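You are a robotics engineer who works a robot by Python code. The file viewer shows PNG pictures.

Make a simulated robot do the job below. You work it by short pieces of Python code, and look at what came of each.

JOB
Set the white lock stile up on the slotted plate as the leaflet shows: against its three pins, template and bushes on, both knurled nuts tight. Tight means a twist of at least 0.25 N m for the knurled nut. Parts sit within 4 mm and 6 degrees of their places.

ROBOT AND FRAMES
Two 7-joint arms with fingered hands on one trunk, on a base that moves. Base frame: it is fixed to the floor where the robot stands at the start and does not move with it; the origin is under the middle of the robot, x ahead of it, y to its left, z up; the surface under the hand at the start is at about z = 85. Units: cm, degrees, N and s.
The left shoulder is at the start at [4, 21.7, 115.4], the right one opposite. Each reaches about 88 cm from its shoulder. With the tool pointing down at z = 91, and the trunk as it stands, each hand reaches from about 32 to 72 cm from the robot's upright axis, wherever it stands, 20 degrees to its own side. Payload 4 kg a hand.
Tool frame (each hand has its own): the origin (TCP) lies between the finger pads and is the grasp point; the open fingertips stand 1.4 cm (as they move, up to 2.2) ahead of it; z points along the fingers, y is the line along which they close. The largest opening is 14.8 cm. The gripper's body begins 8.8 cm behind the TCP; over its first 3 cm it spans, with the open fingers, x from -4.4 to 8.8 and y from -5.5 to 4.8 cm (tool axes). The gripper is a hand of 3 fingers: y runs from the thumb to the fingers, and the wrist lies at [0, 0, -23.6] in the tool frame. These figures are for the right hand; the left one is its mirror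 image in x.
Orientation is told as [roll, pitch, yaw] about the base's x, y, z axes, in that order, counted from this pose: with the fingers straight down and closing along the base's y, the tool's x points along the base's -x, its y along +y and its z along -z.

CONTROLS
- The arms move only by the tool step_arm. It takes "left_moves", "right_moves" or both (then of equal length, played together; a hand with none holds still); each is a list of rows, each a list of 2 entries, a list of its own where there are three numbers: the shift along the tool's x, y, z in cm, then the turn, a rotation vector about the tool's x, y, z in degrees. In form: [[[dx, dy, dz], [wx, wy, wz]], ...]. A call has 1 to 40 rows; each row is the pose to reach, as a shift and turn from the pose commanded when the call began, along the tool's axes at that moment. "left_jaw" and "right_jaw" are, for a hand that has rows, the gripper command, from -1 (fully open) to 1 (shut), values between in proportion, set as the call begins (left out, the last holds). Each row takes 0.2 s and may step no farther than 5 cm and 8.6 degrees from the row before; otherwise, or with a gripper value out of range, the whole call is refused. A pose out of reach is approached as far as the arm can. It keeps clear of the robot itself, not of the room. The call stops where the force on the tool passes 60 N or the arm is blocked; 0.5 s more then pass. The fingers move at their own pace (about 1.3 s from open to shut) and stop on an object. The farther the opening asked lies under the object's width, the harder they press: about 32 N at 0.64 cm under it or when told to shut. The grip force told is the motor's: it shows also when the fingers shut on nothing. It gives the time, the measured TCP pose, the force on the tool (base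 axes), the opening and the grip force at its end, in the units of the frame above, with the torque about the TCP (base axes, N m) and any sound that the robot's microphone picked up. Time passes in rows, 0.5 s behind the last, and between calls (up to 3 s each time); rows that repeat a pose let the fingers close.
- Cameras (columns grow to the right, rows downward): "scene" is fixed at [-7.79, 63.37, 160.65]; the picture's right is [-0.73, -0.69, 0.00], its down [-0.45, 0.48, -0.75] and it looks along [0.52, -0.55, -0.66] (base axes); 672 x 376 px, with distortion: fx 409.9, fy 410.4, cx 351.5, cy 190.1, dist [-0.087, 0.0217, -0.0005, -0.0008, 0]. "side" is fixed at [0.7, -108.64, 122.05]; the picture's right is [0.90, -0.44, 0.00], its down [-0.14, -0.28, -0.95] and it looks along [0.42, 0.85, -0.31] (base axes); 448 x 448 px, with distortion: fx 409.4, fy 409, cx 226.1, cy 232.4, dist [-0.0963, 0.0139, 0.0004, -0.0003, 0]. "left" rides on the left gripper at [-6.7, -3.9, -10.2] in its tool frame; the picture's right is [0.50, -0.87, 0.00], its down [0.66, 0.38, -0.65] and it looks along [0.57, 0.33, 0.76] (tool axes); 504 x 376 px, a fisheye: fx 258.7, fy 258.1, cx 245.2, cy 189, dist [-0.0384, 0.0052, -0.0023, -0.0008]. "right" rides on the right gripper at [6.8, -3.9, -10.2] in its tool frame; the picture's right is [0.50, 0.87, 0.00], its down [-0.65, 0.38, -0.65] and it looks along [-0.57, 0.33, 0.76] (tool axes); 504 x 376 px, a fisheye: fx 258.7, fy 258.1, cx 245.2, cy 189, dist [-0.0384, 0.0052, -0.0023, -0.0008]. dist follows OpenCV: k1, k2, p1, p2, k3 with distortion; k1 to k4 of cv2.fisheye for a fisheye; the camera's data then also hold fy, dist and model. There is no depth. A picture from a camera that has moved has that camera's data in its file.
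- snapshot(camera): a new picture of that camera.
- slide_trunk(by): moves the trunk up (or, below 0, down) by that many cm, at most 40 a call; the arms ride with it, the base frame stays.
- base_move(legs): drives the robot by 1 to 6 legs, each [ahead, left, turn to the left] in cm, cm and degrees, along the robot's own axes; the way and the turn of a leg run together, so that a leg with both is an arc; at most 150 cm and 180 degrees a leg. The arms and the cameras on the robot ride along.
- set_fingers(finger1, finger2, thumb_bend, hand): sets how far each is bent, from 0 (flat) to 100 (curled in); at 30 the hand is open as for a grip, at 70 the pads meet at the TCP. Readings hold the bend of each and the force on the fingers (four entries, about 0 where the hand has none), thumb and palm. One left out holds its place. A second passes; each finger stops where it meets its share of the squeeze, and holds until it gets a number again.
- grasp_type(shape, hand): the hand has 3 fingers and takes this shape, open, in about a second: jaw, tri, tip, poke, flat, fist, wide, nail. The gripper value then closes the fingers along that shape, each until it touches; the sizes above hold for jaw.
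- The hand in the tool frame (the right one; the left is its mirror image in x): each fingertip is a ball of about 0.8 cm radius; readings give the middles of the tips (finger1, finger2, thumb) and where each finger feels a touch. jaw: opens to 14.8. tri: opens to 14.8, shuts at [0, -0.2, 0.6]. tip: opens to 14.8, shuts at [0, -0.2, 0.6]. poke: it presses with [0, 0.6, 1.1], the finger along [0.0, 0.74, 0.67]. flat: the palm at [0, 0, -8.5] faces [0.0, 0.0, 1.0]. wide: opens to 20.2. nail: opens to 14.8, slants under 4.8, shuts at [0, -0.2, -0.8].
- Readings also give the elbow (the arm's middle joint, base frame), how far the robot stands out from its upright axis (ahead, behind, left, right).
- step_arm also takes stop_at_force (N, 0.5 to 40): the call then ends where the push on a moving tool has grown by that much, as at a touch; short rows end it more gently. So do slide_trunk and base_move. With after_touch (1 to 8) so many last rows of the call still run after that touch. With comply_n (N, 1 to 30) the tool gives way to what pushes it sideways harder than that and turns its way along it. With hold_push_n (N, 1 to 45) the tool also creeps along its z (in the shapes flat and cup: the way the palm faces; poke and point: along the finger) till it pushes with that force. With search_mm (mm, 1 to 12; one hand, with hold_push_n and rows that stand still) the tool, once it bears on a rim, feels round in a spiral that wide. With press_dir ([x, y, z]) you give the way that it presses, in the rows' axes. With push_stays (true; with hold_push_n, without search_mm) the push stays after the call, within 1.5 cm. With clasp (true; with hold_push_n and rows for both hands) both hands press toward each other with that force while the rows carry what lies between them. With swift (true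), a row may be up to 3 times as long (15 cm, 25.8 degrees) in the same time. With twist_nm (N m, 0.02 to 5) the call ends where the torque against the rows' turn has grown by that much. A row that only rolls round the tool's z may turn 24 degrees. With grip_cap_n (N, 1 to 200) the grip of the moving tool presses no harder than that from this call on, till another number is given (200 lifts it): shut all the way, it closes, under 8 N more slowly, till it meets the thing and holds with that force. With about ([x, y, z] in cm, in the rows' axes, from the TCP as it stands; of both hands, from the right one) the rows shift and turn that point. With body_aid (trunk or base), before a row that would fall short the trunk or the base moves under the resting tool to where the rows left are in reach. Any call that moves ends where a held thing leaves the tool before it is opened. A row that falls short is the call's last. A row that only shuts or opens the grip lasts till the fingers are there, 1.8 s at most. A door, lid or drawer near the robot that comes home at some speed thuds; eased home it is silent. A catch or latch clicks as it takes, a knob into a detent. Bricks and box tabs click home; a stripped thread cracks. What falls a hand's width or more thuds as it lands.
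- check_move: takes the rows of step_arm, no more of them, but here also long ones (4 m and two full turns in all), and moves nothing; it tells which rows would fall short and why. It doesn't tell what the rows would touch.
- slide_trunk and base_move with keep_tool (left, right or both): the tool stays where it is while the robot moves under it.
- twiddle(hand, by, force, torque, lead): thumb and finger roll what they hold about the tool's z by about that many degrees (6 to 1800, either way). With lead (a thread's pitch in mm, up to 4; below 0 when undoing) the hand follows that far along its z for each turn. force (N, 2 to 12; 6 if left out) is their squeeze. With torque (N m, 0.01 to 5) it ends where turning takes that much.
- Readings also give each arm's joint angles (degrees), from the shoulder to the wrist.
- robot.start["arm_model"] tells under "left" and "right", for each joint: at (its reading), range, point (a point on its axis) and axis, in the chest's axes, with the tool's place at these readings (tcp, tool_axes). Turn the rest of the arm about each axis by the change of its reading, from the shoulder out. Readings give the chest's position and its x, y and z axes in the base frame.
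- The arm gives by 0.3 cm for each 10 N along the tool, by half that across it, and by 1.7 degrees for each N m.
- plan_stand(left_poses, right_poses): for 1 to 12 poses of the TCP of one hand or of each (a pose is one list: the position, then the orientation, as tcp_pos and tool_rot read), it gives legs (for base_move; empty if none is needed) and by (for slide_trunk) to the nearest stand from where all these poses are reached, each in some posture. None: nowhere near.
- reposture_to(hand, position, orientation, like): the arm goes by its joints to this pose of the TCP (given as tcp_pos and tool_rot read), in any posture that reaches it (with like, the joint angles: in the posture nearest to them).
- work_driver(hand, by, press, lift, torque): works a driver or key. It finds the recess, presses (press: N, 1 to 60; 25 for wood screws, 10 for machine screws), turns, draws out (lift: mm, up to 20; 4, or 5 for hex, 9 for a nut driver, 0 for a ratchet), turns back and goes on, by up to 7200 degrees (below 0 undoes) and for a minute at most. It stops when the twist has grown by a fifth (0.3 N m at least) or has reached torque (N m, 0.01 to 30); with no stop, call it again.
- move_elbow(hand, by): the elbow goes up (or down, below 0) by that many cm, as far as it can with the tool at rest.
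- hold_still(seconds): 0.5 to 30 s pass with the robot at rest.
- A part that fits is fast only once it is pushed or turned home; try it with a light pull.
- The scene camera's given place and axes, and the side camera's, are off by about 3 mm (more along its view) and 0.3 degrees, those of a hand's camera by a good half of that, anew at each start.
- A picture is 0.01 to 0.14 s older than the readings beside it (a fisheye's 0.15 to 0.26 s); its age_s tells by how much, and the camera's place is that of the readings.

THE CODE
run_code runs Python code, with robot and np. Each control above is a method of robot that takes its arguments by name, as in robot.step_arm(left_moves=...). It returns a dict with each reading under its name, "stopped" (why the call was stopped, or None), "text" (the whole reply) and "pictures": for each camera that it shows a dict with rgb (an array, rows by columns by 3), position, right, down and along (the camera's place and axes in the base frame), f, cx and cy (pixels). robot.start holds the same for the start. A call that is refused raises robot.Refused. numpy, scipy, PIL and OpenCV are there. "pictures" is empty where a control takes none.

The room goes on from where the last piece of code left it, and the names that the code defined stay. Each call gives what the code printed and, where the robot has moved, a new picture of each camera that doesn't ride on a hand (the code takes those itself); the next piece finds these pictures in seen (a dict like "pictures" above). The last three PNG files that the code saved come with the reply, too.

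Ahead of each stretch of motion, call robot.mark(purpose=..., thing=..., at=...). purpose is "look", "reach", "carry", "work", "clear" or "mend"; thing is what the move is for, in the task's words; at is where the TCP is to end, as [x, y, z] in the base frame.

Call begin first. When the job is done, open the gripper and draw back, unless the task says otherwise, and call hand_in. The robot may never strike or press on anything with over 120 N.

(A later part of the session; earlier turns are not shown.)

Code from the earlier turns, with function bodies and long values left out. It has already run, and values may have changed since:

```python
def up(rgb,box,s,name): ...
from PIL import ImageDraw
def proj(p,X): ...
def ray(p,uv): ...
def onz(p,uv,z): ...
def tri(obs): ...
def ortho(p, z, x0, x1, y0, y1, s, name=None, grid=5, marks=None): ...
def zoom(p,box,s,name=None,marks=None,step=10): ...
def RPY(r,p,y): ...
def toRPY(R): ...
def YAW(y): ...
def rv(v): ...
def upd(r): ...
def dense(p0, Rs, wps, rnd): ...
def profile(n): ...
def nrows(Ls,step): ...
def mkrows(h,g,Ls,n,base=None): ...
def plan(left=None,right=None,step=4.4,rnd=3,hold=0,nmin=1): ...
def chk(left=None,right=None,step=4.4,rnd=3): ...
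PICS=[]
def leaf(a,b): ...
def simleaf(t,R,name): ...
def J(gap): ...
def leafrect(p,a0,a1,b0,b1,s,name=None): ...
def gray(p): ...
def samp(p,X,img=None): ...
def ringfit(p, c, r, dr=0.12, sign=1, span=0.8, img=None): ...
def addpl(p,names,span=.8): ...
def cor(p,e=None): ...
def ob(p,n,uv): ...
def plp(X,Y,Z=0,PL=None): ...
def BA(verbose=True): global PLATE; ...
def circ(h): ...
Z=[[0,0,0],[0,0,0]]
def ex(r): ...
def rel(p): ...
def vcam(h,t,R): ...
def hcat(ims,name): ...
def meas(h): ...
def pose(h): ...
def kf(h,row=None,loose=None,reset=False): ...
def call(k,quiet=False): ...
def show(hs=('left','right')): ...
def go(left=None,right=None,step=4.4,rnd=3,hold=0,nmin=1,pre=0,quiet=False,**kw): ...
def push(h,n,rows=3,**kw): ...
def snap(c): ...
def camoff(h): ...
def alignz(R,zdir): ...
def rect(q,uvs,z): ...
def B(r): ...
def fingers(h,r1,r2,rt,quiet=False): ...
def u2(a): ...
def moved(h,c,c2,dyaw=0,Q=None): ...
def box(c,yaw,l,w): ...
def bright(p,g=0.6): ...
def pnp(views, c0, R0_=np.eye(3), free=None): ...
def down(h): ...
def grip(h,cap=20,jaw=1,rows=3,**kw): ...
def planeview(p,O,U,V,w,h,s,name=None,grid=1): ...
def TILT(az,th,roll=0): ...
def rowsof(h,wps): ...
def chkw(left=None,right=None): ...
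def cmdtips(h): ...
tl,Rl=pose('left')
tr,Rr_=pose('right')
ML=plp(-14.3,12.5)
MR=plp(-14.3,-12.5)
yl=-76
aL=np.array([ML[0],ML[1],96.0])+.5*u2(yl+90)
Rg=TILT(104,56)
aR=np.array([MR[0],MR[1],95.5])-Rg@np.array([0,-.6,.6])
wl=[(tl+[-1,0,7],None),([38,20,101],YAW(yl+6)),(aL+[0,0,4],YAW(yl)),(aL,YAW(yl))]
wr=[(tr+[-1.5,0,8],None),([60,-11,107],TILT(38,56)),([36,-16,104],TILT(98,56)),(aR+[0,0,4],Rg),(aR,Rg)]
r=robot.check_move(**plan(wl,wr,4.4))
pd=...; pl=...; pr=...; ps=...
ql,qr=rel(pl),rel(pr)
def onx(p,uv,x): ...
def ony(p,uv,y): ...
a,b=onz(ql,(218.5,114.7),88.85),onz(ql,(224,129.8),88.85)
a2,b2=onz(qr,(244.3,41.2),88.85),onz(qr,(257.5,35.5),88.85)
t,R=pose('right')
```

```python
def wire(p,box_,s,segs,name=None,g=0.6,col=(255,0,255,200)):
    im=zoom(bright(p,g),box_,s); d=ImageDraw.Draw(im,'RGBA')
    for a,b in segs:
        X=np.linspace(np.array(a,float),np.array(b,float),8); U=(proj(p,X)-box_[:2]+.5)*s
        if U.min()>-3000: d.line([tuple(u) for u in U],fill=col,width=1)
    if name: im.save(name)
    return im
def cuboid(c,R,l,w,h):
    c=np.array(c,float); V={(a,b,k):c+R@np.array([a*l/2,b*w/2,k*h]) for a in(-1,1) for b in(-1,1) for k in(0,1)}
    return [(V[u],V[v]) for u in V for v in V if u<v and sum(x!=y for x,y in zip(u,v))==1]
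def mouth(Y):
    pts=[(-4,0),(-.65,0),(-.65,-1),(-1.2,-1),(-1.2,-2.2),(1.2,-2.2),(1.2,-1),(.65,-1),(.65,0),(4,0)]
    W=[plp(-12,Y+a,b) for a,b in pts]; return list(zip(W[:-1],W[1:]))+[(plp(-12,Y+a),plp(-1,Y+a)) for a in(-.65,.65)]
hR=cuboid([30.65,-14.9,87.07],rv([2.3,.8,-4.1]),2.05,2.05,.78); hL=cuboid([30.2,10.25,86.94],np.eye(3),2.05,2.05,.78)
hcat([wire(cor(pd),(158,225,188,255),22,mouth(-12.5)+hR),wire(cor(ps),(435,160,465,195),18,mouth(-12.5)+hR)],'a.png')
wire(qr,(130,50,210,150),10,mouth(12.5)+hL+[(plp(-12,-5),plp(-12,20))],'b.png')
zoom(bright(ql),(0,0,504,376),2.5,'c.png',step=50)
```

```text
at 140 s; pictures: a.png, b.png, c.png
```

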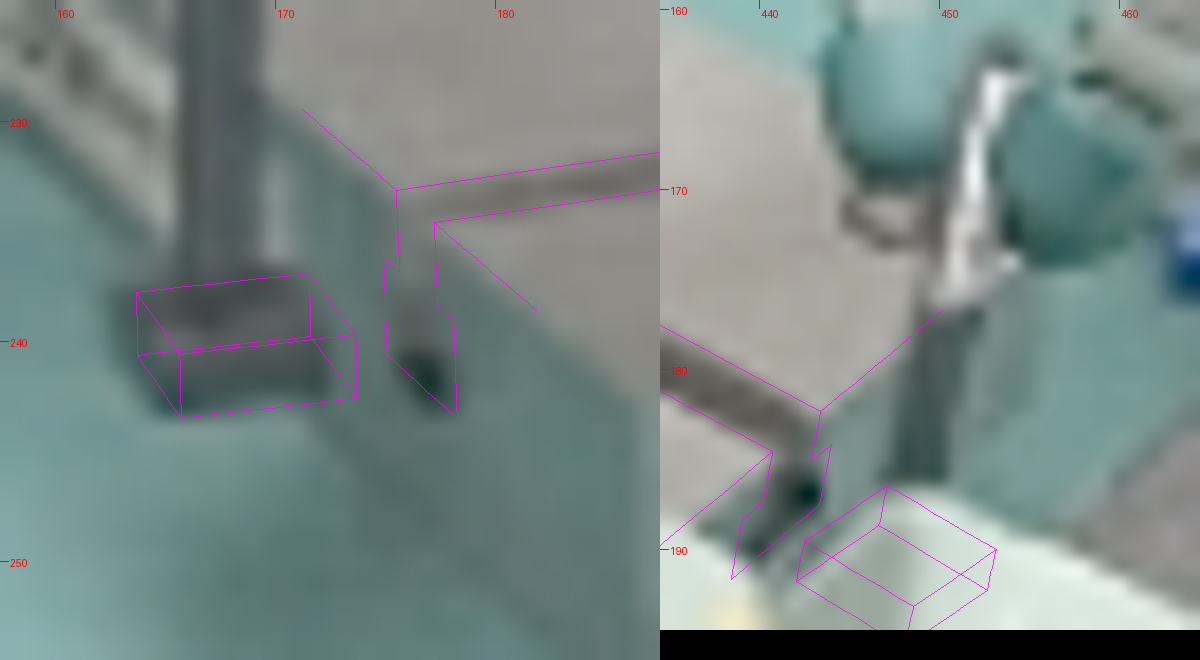

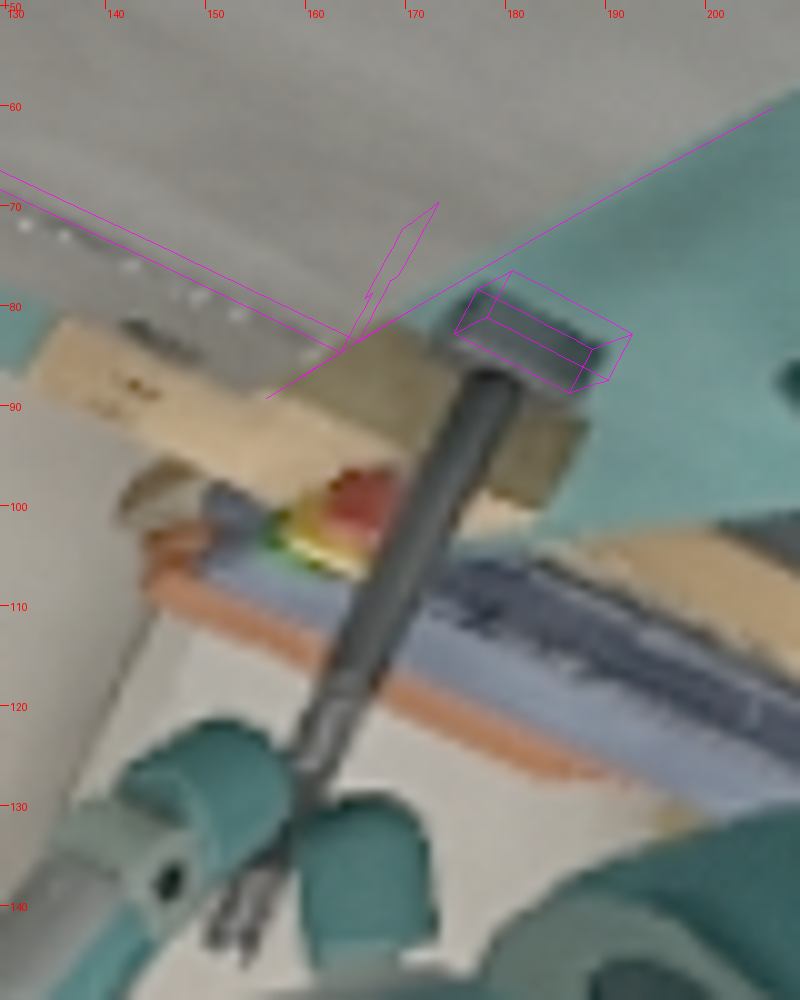

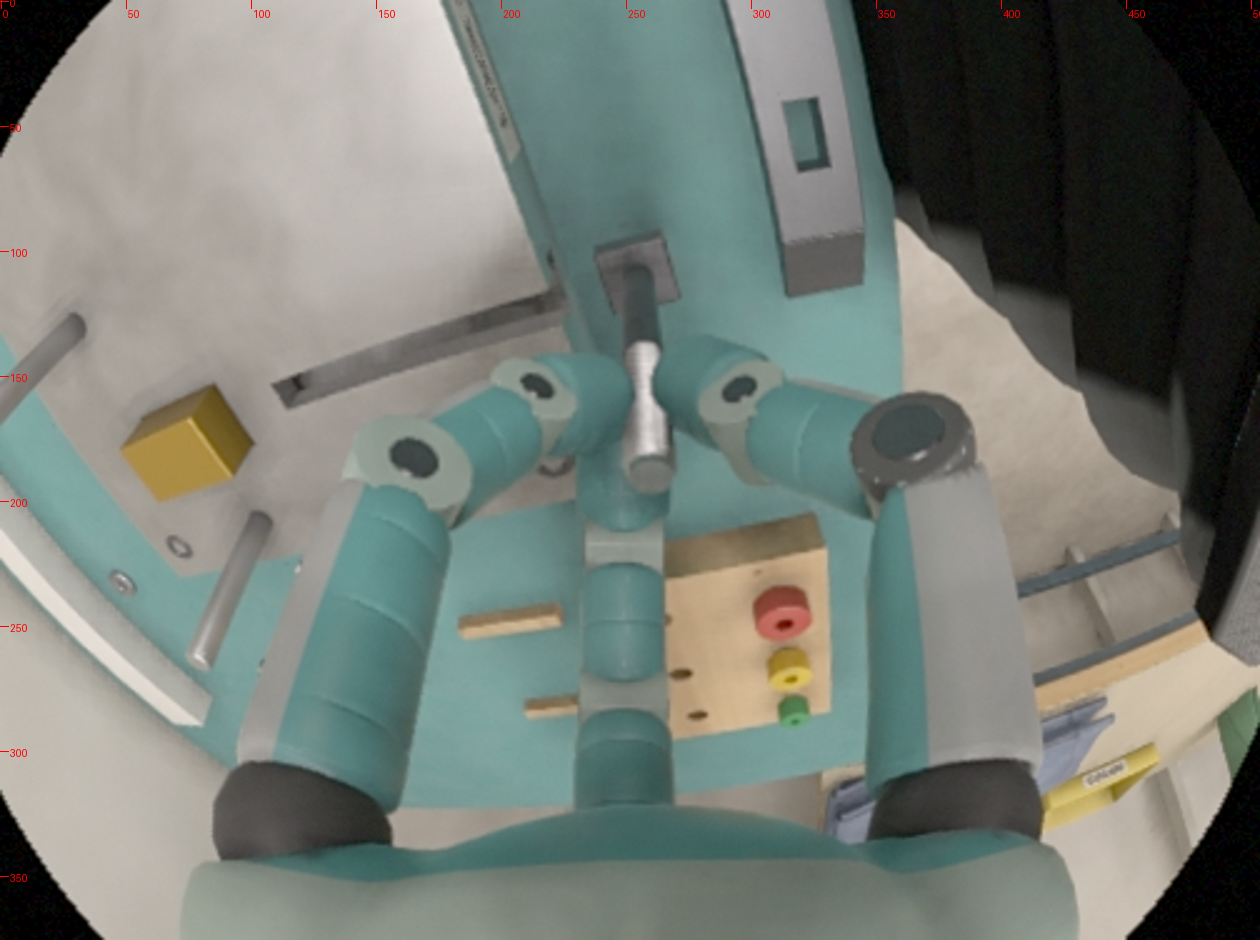

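```python
def linec(p,v,u0,u1,sign=-1):
    g=gray(p)[v-1:v+2,u0:u1+1].mean(0); bg=np.linspace(g[0],g[-1],len(g)); w=np.maximum(sign*(g-bg),0); return (w@np.arange(u0,u1+1))/w.sum(),g.round()
for v in(226,230,234): print(v,linec(pd,v,163,171))
for v in(179,182,185): print(v,linec(ps,v,445,454))
segs=[([30.5,-14.75,87.8],[30.6,-15.1,97])]
hcat([wire(cor(pd),(152,195,188,255),14,mouth(-12.5)+segs),wire(cor(ps),(432,155,468,195),20,mouth(-12.5)+segs)],'a.png')
```

```text
226 (np.float64(167.08272556782666), array([ 96.,  81.,  74.,  41.,  47.,  43.,  51.,  96., 103.]))
230 (np.float64(167.60533707865167), array([84., 81., 98., 40., 46., 43., 43., 64., 75.]))
234 (np.float64(167.37089747313388), array([ 67.,  85., 103.,  42.,  46.,  42.,  54.,  91.,  72.]))
179 (np.float64(449.88460879986303), array([125., 129., 119.,  83.,  41.,  42.,  44.,  69.,  83.,  78.]))
182 (np.float64(449.0619614799797), array([97., 86., 79., 47., 36., 39., 61., 84., 77., 79.]))
185 (np.float64(449.0903225806451), array([90., 88., 62., 34., 35., 36., 78., 87., 89., 97.]))
at 140 s; pictures: a.png
```

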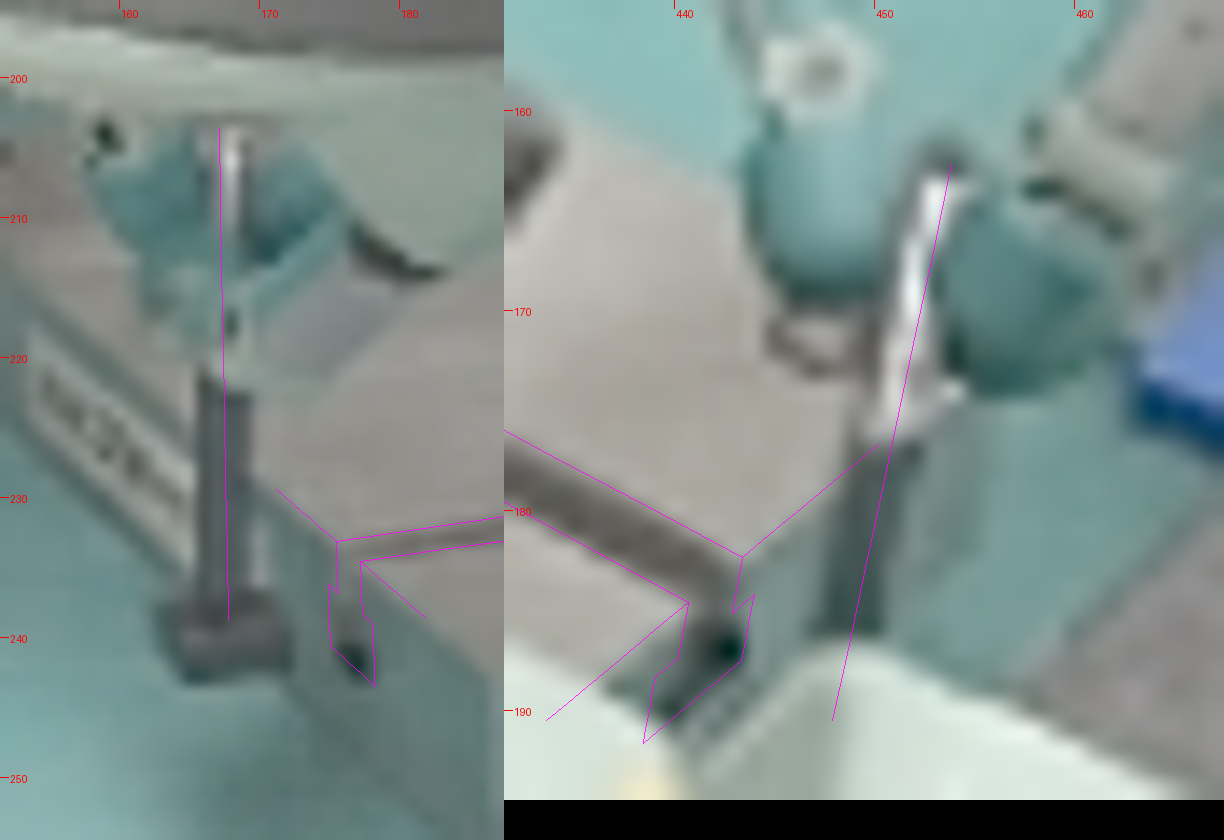

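```python
Q=rv([2.6,1.4,-4.1]).T
a=moved('right',[30.43,-14.67,87.0],[31.2,-14.94,86.87],Q=Q)
b=moved('left',[30.29,10.3,86.94],[31.2,10.09,86.87],dyaw=-.3)
go(left=[b],right=[a],step=1.5,quiet=True)
tl,_=pose('left'); tr,_=pose('right')
go(left=[(tl+[3.5,0,0],None)],right=[(tr+[3.5,0,0],None)],step=.4,stop_at_force=3)
pl=snap('left'); pr=snap('right'); pd=snap('side')
hcat([zoom(bright(rel(pl)),(200,70,300,210),6),zoom(bright(rel(pr)),(200,0,330,210),4),wire(cor(pd),(160,215,190,255),12,mouth(-12.5))],'a.png')
```

```text
left_touch [[-0.17, 0.16, 0.49], [0.2, 0.14, 0.49], [0.02, -0.96, 0.6]]
   right_touch [None, None, [-0.14, -1.31, 0.38]]
left est [35.23  9.92 95.88] [ -0.    0.  -76.2] pos [35.13, 9.98, 95.91] F [-2.6, 0.1, -1.4] T [-0.01, 0.12, 0.0] gap 0.72 grip 11.7
   tips [[-0.51, 0.47, 0.75], [0.63, 0.37, 0.64], [0.05, -1.37, 0.5]] ff [13.9, 9.4, 0.0, 0.0, 17.4, 0.0] q [114.3, 28.6, -109.5, 130.8, -102.4, 84.0, -94.1] elb [34.68, 36.33, 128.12]
right est [ 34.29 -15.6   95.71] [ -0.9 -53.4 109. ] pos [34.24, -15.62, 95.7] F [-2.1, 0.4, -1.9] T [-0.02, 0.15, 0.01] gap 1.02 grip 12.4
   tips [[0.22, 0.51, 0.34], [-0.87, 0.11, 0.63], [-0.02, -1.78, 0.42]] ff [0.0, 0.0, 0.0, 0.1, 11.8, 0.1] q [85.3, 66.7, -94.8, 120.4, -64.3, 67.2, -1.5] elb [21.09, -53.91, 113.76]
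at 144 s; pictures: scene, side, a.png
```

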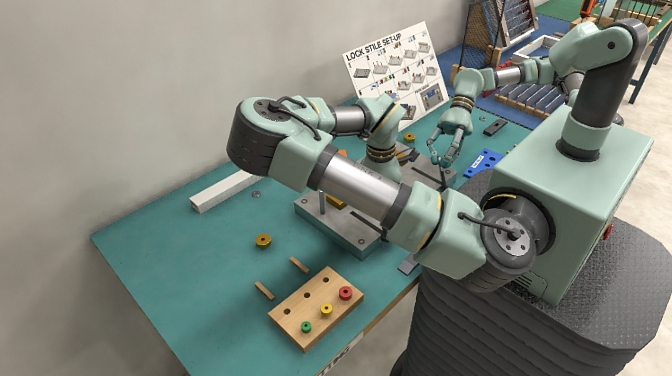

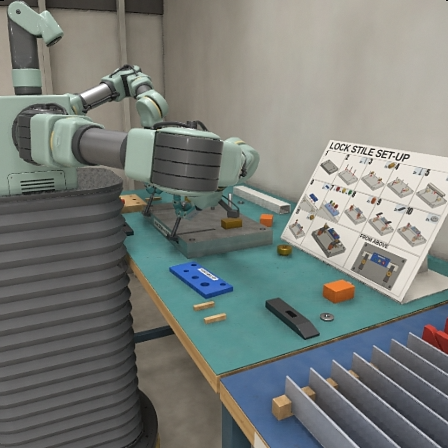

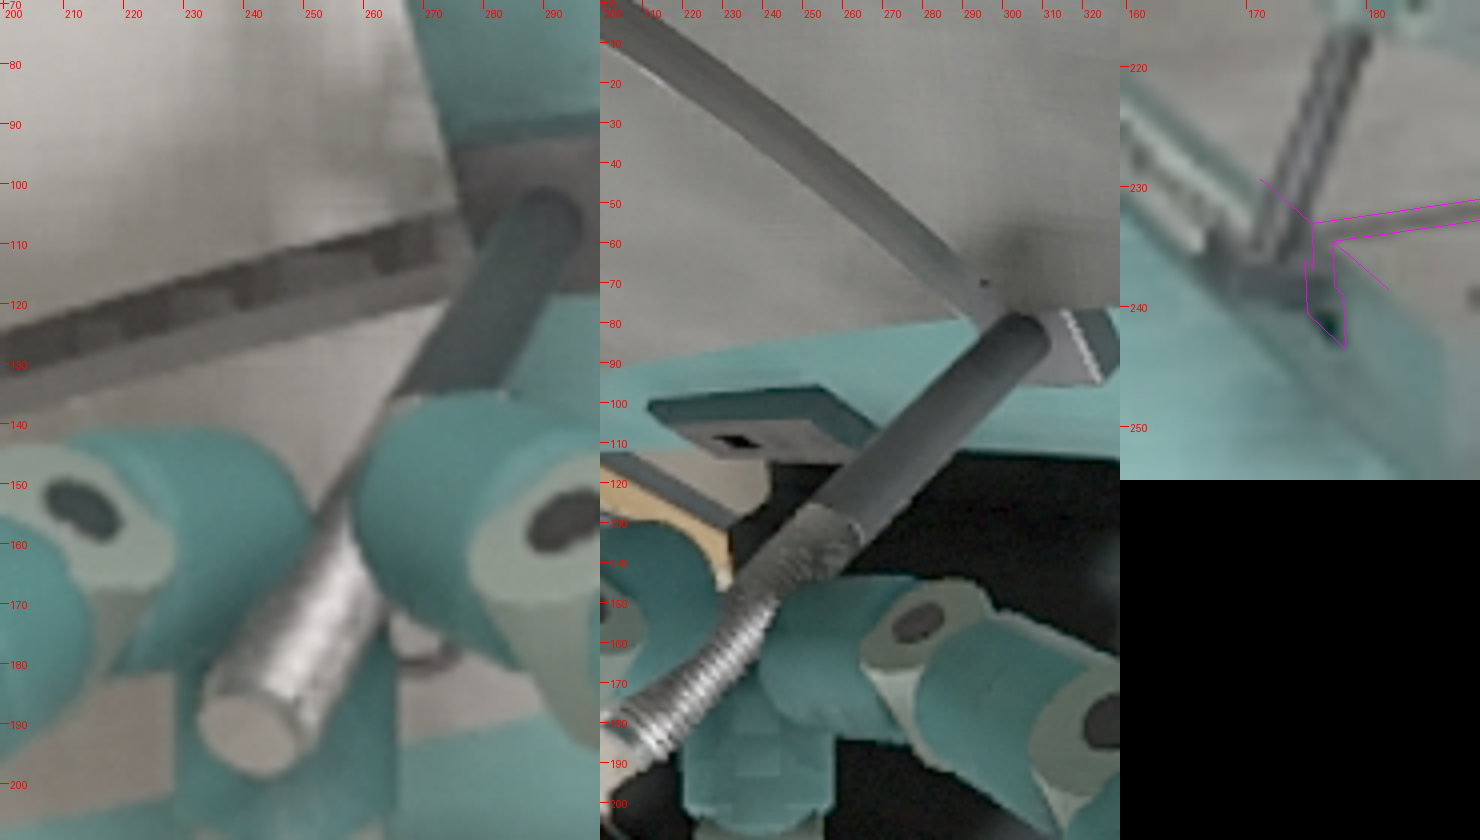

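```python
pl=snap('left'); pr=snap('right'); pd=snap('side')
ql,qr=rel(pl),rel(pr)
zoom(bright(ql),(245,70,325,150),12,'a.png')
zoom(bright(qr),(270,50,350,120),14,'b.png')
zoom(bright(qr),(100,40,260,190),7,'c.png')
```

```text
at 144 s; pictures: a.png, b.png, c.png
```

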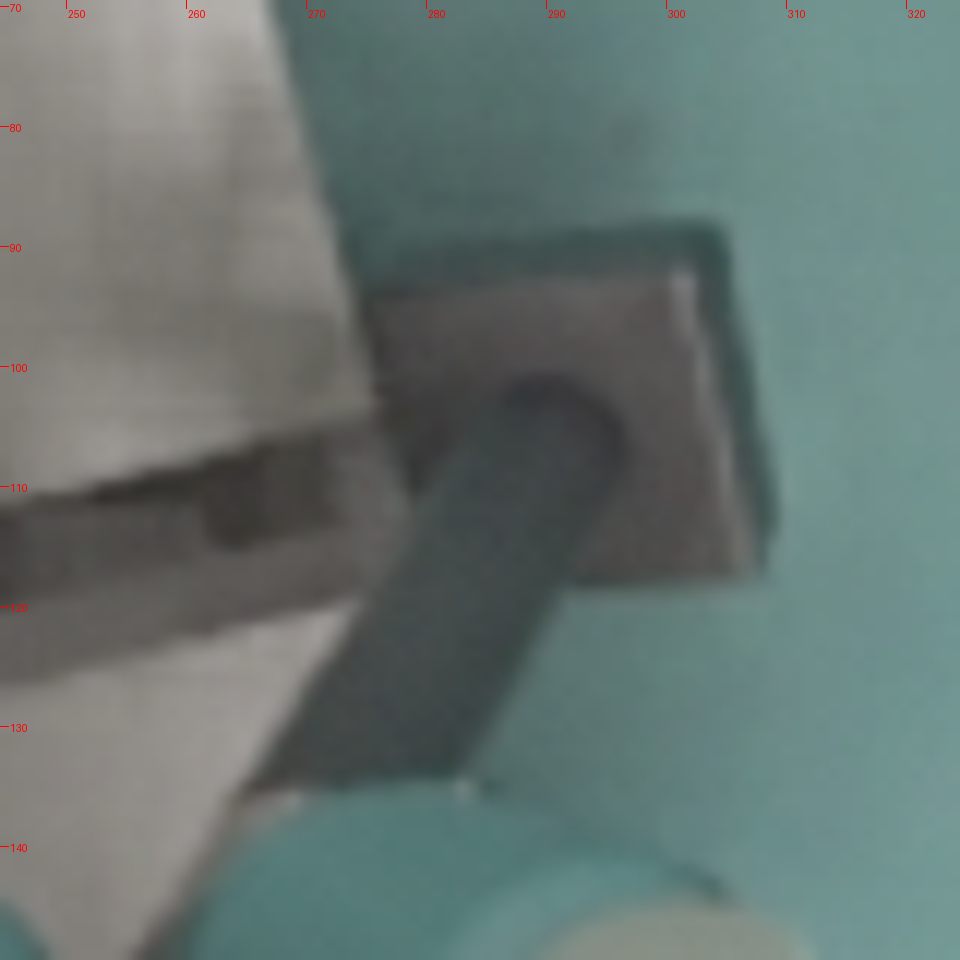

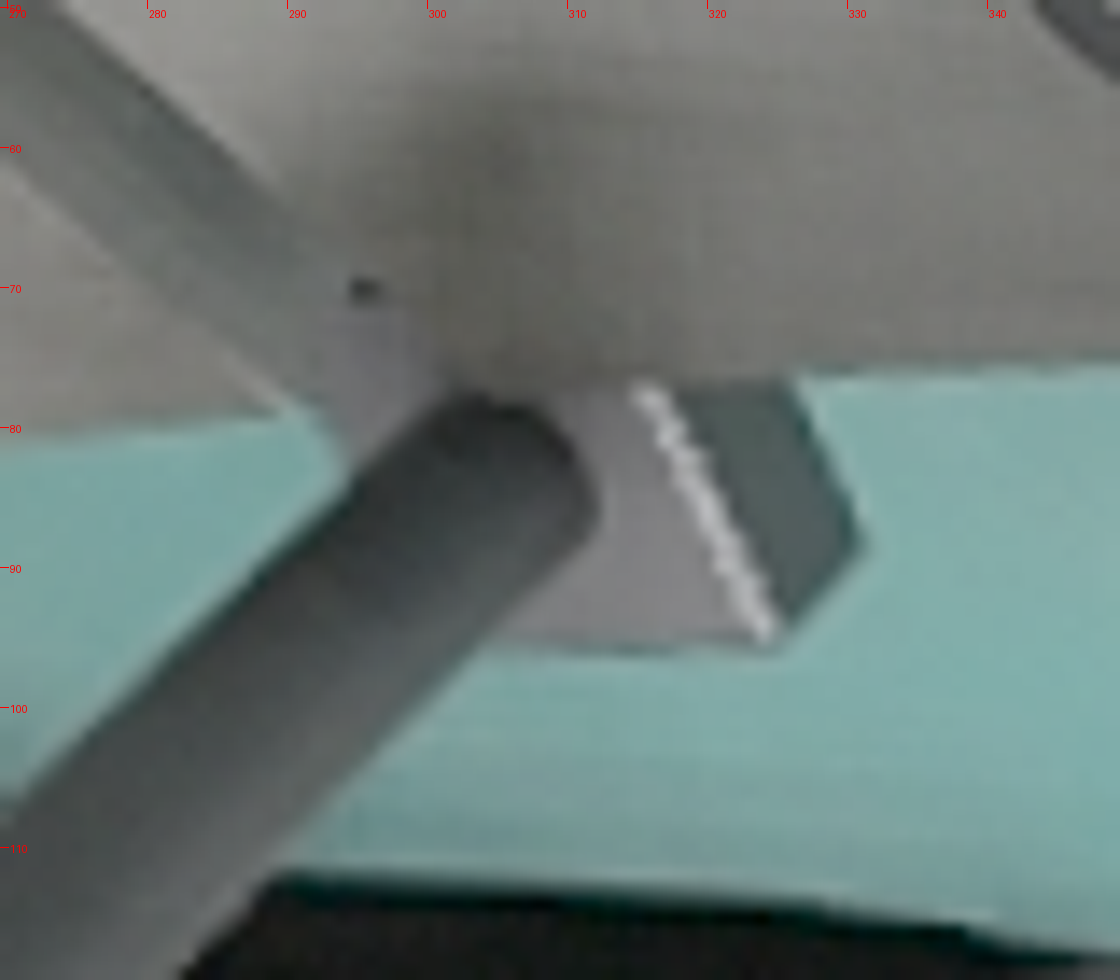

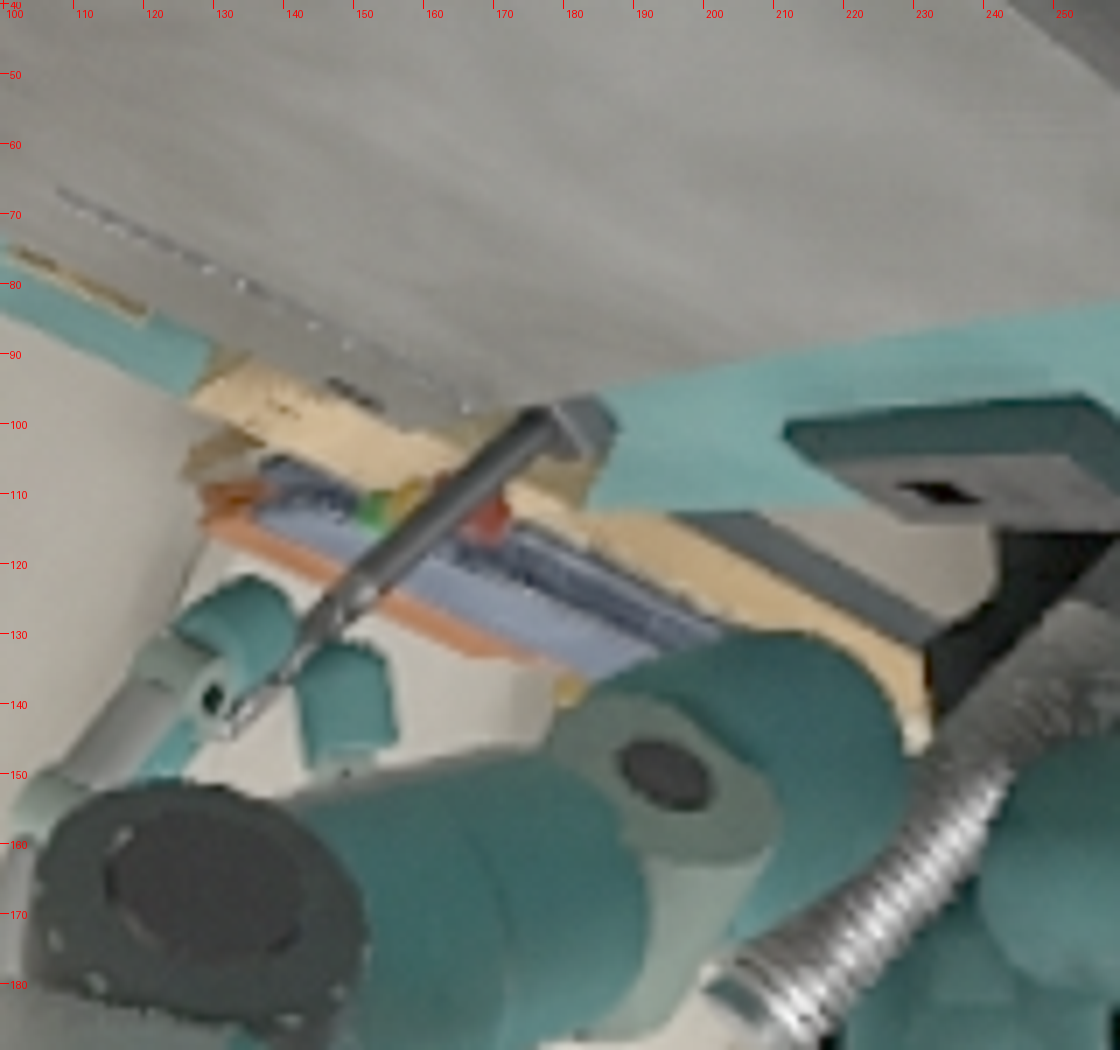

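```python
old=[q for q in PICS if q['cam']=='left' and abs(q['tcp'][0][0]-30.85)<.1][-1]; qo=rel(old)
ims=[]
for q in(ql,qo):
    # profile across the slot, averaged along x
    ys=np.arange(7.5,12,.02); X=np.stack(np.broadcast_arrays(np.linspace(35,41,40)[:,None],ys[None,:],88.85),-1)
    g=samp(q,X).mean(0); d=np.gradient(g)
    pk=[i for i in range(2,len(ys)-2) if abs(d[i])>.35 and abs(d[i])>=abs(d[i-1]) and abs(d[i])>abs(d[i+1])]
    print(q['position'].round(2),[(round(ys[i],2),round(d[i],1)) for i in pk])
    ims.append(ortho(bright(q),88.85,31,45,7.5,12.5,60,grid=1))
hcat(ims+[zoom(bright(qo),(100,140,140,175),16)],'a.png')
```

```text
[ 33.14   2.25 106.1 ] [(np.float64(7.58), np.float64(-0.6)), (np.float64(7.84), np.float64(-0.7)), (np.float64(8.36), np.float64(-0.4)), (np.float64(8.72), np.float64(-0.4)), (np.float64(9.56), np.float64(-5.9)), (np.float64(10.24), np.float64(2.3)), (np.float64(10.78), np.float64(3.0)), (np.float64(11.68), np.float64(0.4))]
[ 28.8    2.39 106.14] [(np.float64(7.72), np.float64(-0.4)), (np.float64(8.9), np.float64(-0.4)), (np.float64(9.52), np.float64(-6.0)), (np.float64(9.76), np.float64(-0.6)), (np.float64(10.02), np.float64(-0.4)), (np.float64(10.2), np.float64(0.5)), (np.float64(10.54), np.float64(-0.4)), (np.float64(10.74), np.float64(6.0)), (np.float64(10.94), np.float64(-0.9))]
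at 144 s; pictures: a.png
```

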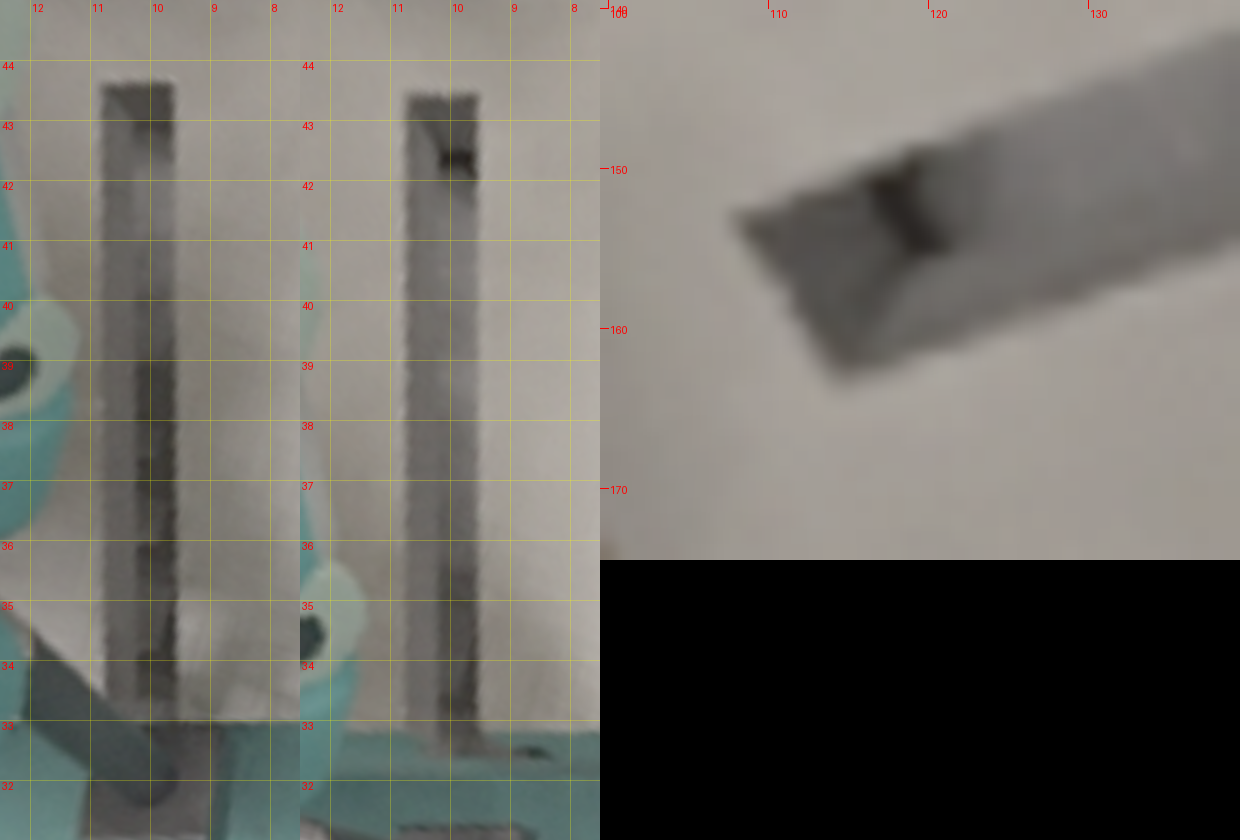

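```python
tl,_=pose('left'); tr,_=pose('right')
robot.mark(purpose='mend',thing='T-bolts',at=(tl+[-3.4,0,0]).tolist())
go(left=[(tl+[-3.4,0,0],None)],right=[(tr+[-3.2,0,0],None)],step=1.2,hold=2)
pl=snap('left'); pr=snap('right'); pd=snap('side')
hcat([zoom(bright(rel(pl)),(200,70,320,210),6),zoom(bright(rel(pr)),(190,10,340,210),4.5),zoom(bright(cor(pd)),(150,200,190,255),8)],'a.png')
```

```text
left_mean force [-0.21, 0.22, -0.99]
   left_touch [[-0.11, 0.02, 0.65], [0.15, 0.09, 0.56], [0.03, -0.98, 0.66]]
   right_mean force [0.22, 0.08, -0.79]
   right_touch [None, None, [-0.06, -1.24, 0.53]]
left est [31.8   9.91 95.89] [  0.   -0.  -76.3] pos [31.74, 9.91, 95.92] F [0.2, 0.0, -0.6] T [-0.04, -0.03, -0.02] gap 0.74 grip 11.5
   tips [[-0.56, 0.24, 0.64], [0.67, 0.27, 0.65], [-0.02, -1.6, 0.54]] ff [13.3, 9.7, 0.0, 0.1, 12.3, 0.0] q [114.3, 28.4, -107.8, 137.6, -103.9, 83.8, -86.4] elb [34.68, 36.3, 128.2]
right est [ 31.07 -15.57  95.77] [ -1.  -53.3 109.1] pos [31.02, -15.51, 95.91] F [0.2, -0.6, -0.4] T [0.0, 0.02, 0.01] gap 1.05 grip 11.8
   tips [[0.3, 0.27, 0.44], [-0.75, 0.11, 0.64], [-0.04, -1.75, 0.49]] ff [0.1, 0.1, 0.1, 0.1, 10.9, 0.0] q [84.8, 70.2, -94.6, 127.2, -65.7, 64.3, 2.4] elb [19.06, -55.13, 113.56]
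at 145 s; pictures: scene, side, a.png
```

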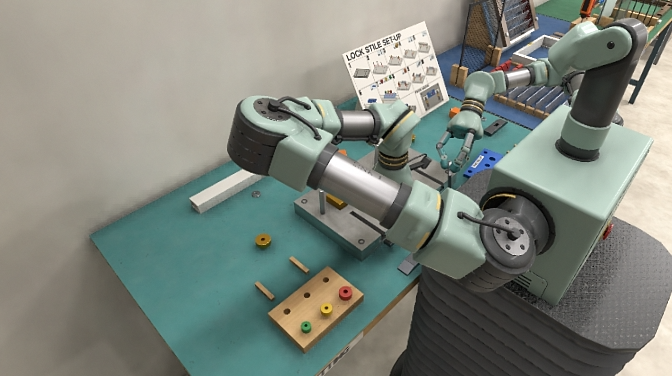

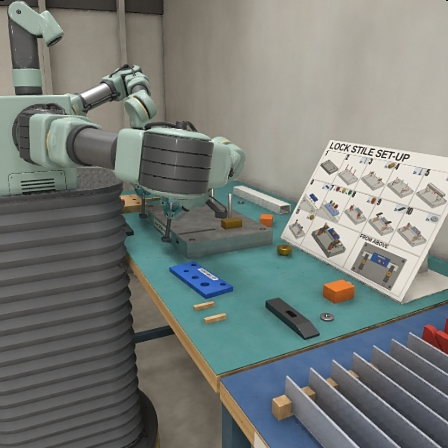

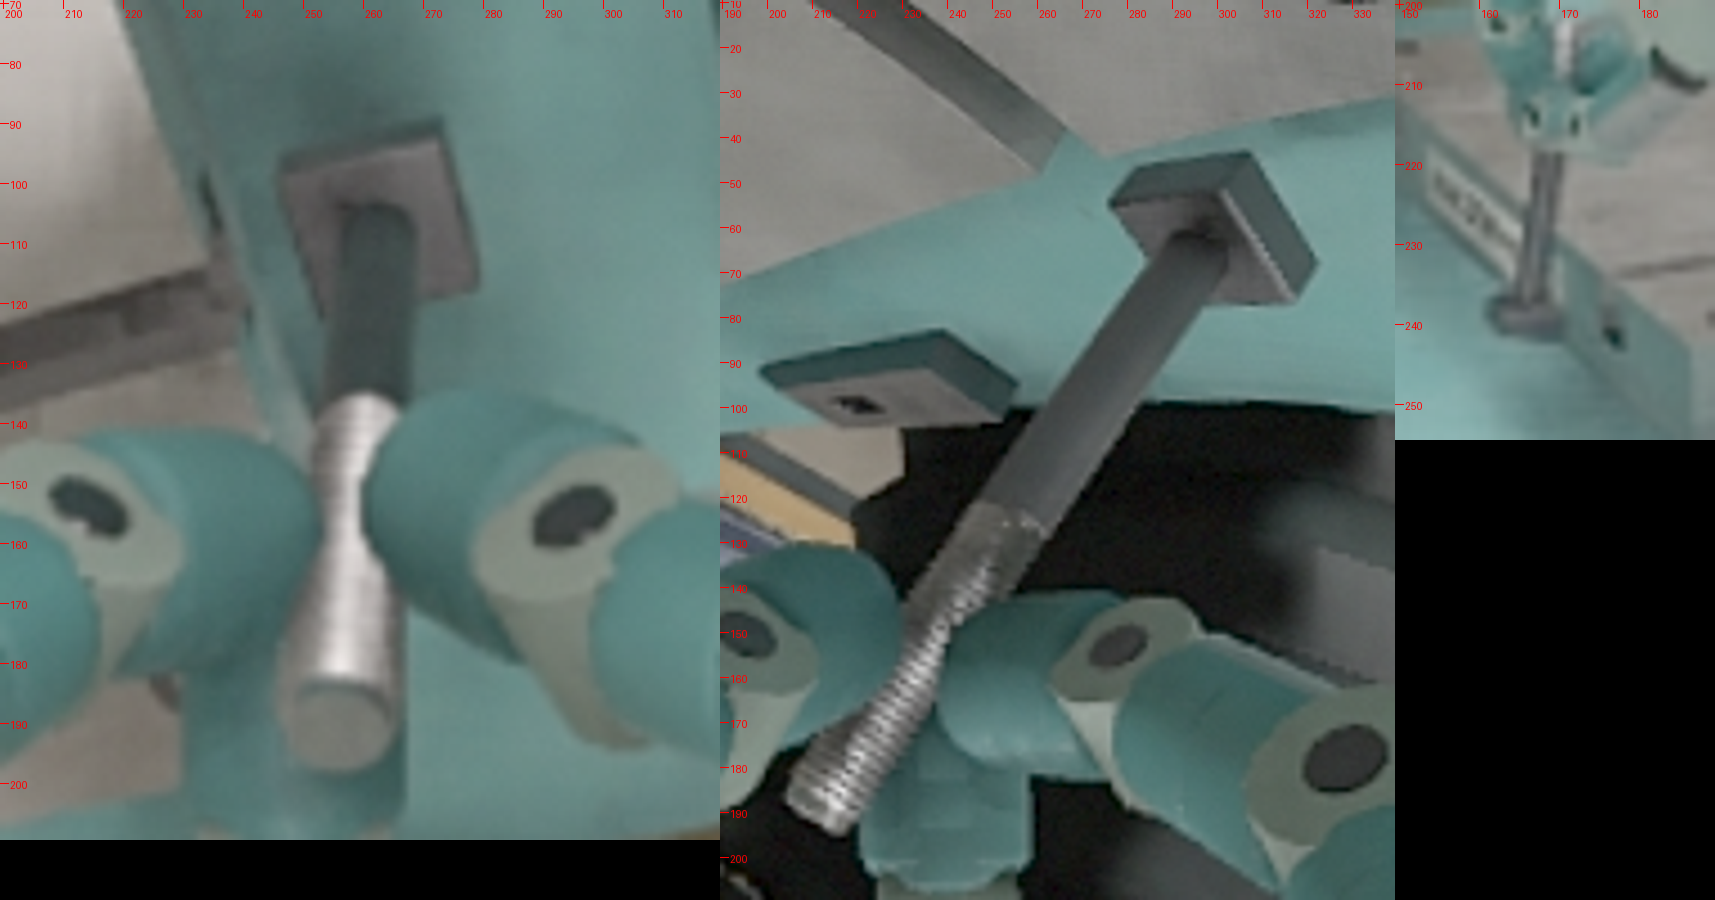

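```python
ql,qr=rel(pl),rel(pr)
zoom(bright(ql),(220,80,295,135),16,'a.png')
zoom(bright(qr),(250,25,330,90),16,'b.png')
w=1.04
c,Rb=pnp([(ql,[((w,-w,.8),(246.3,98.8)),((-w,-w,.8),(273,92.8)),((-w,w,.8),(279.7,117.8)),((0,0,10),(256.3,190.5)),((w,-w,0),(245.8,95.6)),((-w,-w,0),(273.2,89.3))])],[30.7,10,87])
t,R=pose('left'); print(R.T@(c+Rb@[0,0,8.4]-t)); print(onz(ql,(233.3,114),88.85),onz(ql,(238.8,127.8),88.85))
c,Rb=pnp([(qr,[((0,0,10),(210.5,190)),((w,-w,.8),(301.3,51.6)),((w,-w,0),(307.3,43)),((-w,-w,0),(322.6,68)),((w,w,.8),(275.8,54.5)),((-w,-w,.8),(317.3,77)),((w,w,0),(282,46))])],[30.5,-15,87.3])
t,R=pose('right'); print(R.T@(c+Rb@[0,0,8]-t))
for z in(88.85,89.05,89.25): print(onz(qr,(261,48.3),z),onz(qr,(274.5,44.3),z))
```

```text
ctr [30.52  9.9  87.5 ] rotvec [1.1 4.9 0.2] res 0.8
[-0.03672553 -0.59577212  0.02295049]
[32.73595078  9.49728469 88.85      ] [32.68905558 10.71143137 88.85      ]
ctr [ 30.13 -14.83  87.49] rotvec [-1.2 10.2 -4.6] res 0.7
[-0.06152983 -0.71787929  0.78170712]
[ 32.760908   -14.42956085  88.85      ] [ 32.77565267 -15.64098101  88.85      ]
[ 32.91623706 -14.73706798  89.05      ] [ 32.93059853 -15.91700451  89.05      ]
[ 33.07156611 -15.0445751   89.25      ] [ 33.08554438 -16.19302801  89.25      ]
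at 145 s; pictures: a.png, b.png
```

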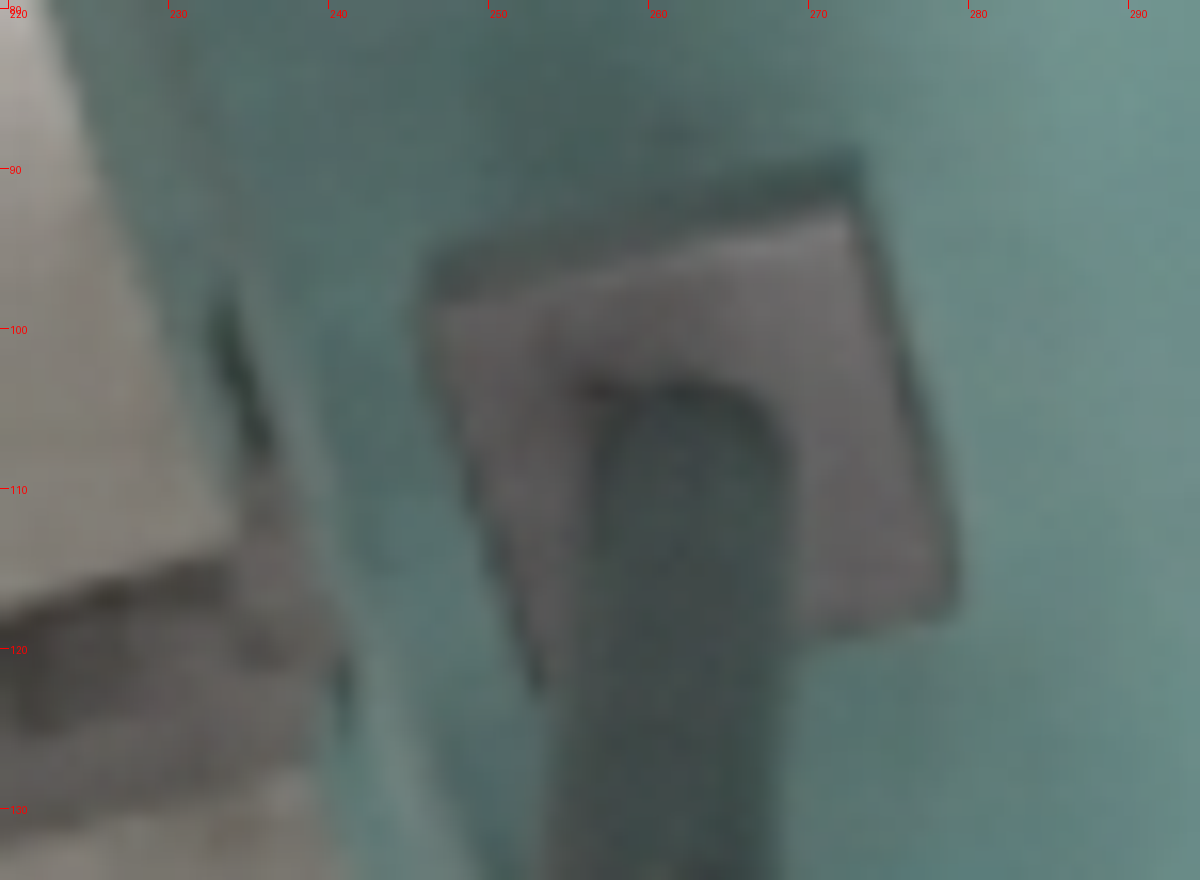

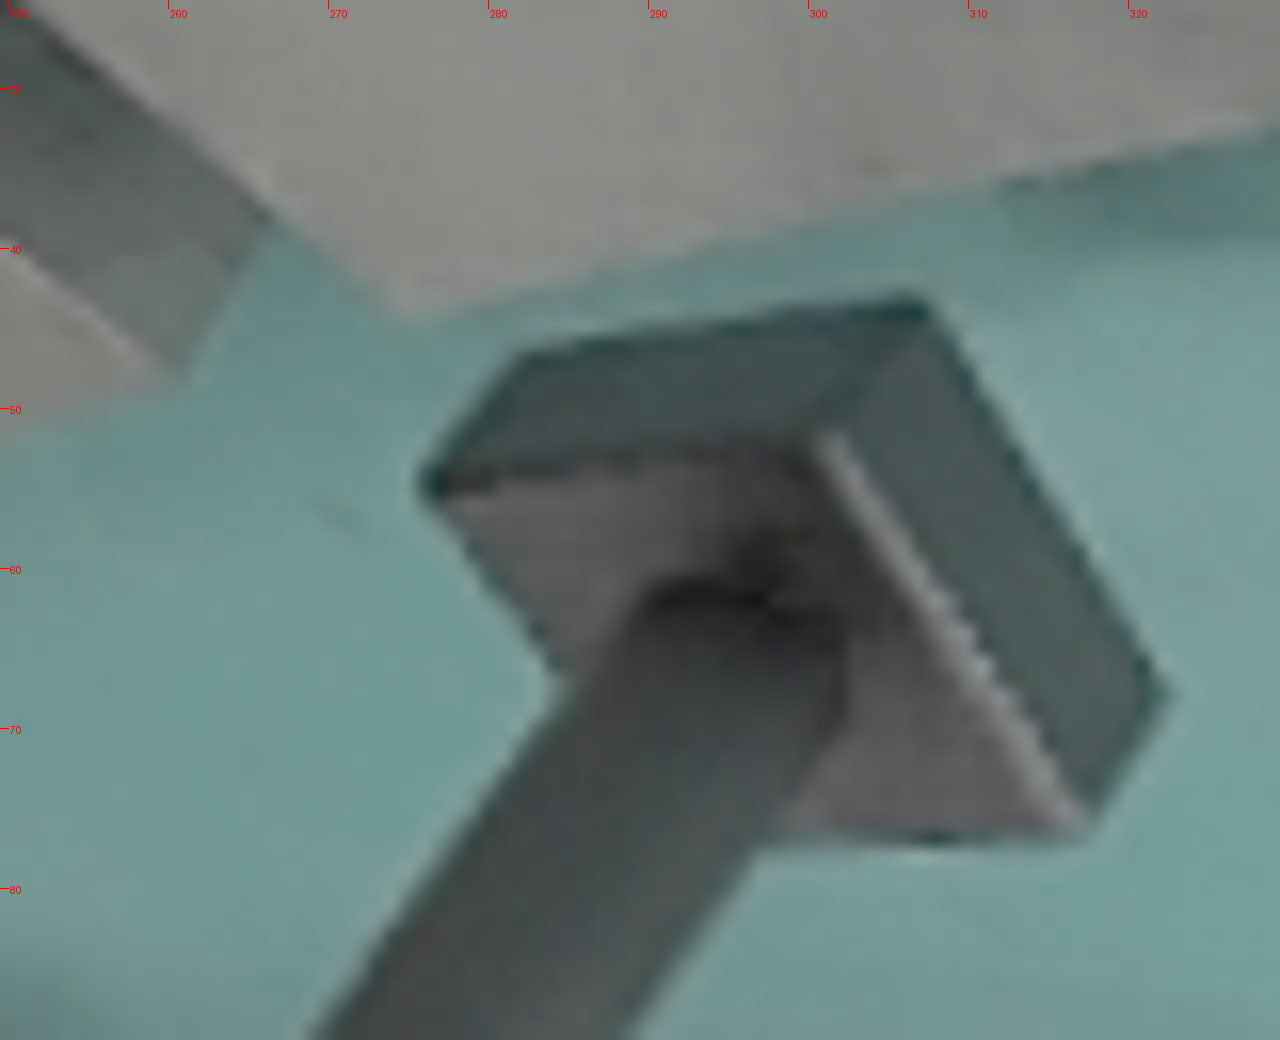

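```python
ps=snap('scene')
w=1.075; Lb=10.3
cR,RbR=pnp([(qr,[((0,0,Lb),(210.5,190)),((w,-w,.8),(301.3,51.6)),((w,-w,0),(307.3,43)),((-w,-w,0),(322.6,68)),((w,w,.8),(275.8,54.5)),((-w,-w,.8),(317.3,77)),((w,w,0),(282,46))])],[30.5,-15,87.3])
cL,RbL=pnp([(ql,[((w,-w,.8),(246.3,98.8)),((-w,-w,.8),(273,92.8)),((-w,w,.8),(279.7,117.8)),((0,0,Lb),(256.3,190.5)),((w,-w,0),(245.8,95.6)),((-w,-w,0),(273.2,89.3))])],[30.7,10,87])
def boltw(c,R): return cuboid(c,R,2*w,2*w,.8)+[(c+R@[0,0,.8],c+R@[0,0,Lb])]
sg=mouth(-12.5)+boltw(cR,RbR)
hcat([wire(cor(pd),(152,195,188,255),14,sg),wire(cor(ps),(432,155,468,195),20,sg)],'a.png')
wire(qr,(120,60,210,160),10,mouth(12.5)+boltw(cL,RbL)+[(plp(-12,-5),plp(-12,20))],'b.png')
print(onx(ql,(233,97),32.72),onx(ql,(241.5,126),32.72))
```

```text
ctr [ 29.86 -14.48  87.22] rotvec [-1.6 10.  -4.6] res 0.9
ctr [30.55 10.15 86.9 ] rotvec [1.  4.9 0.2] res 0.8
[32.72        9.02836012 86.45538328] [32.72       11.43515591 87.16839285]
at 145 s; pictures: a.png, b.png
```

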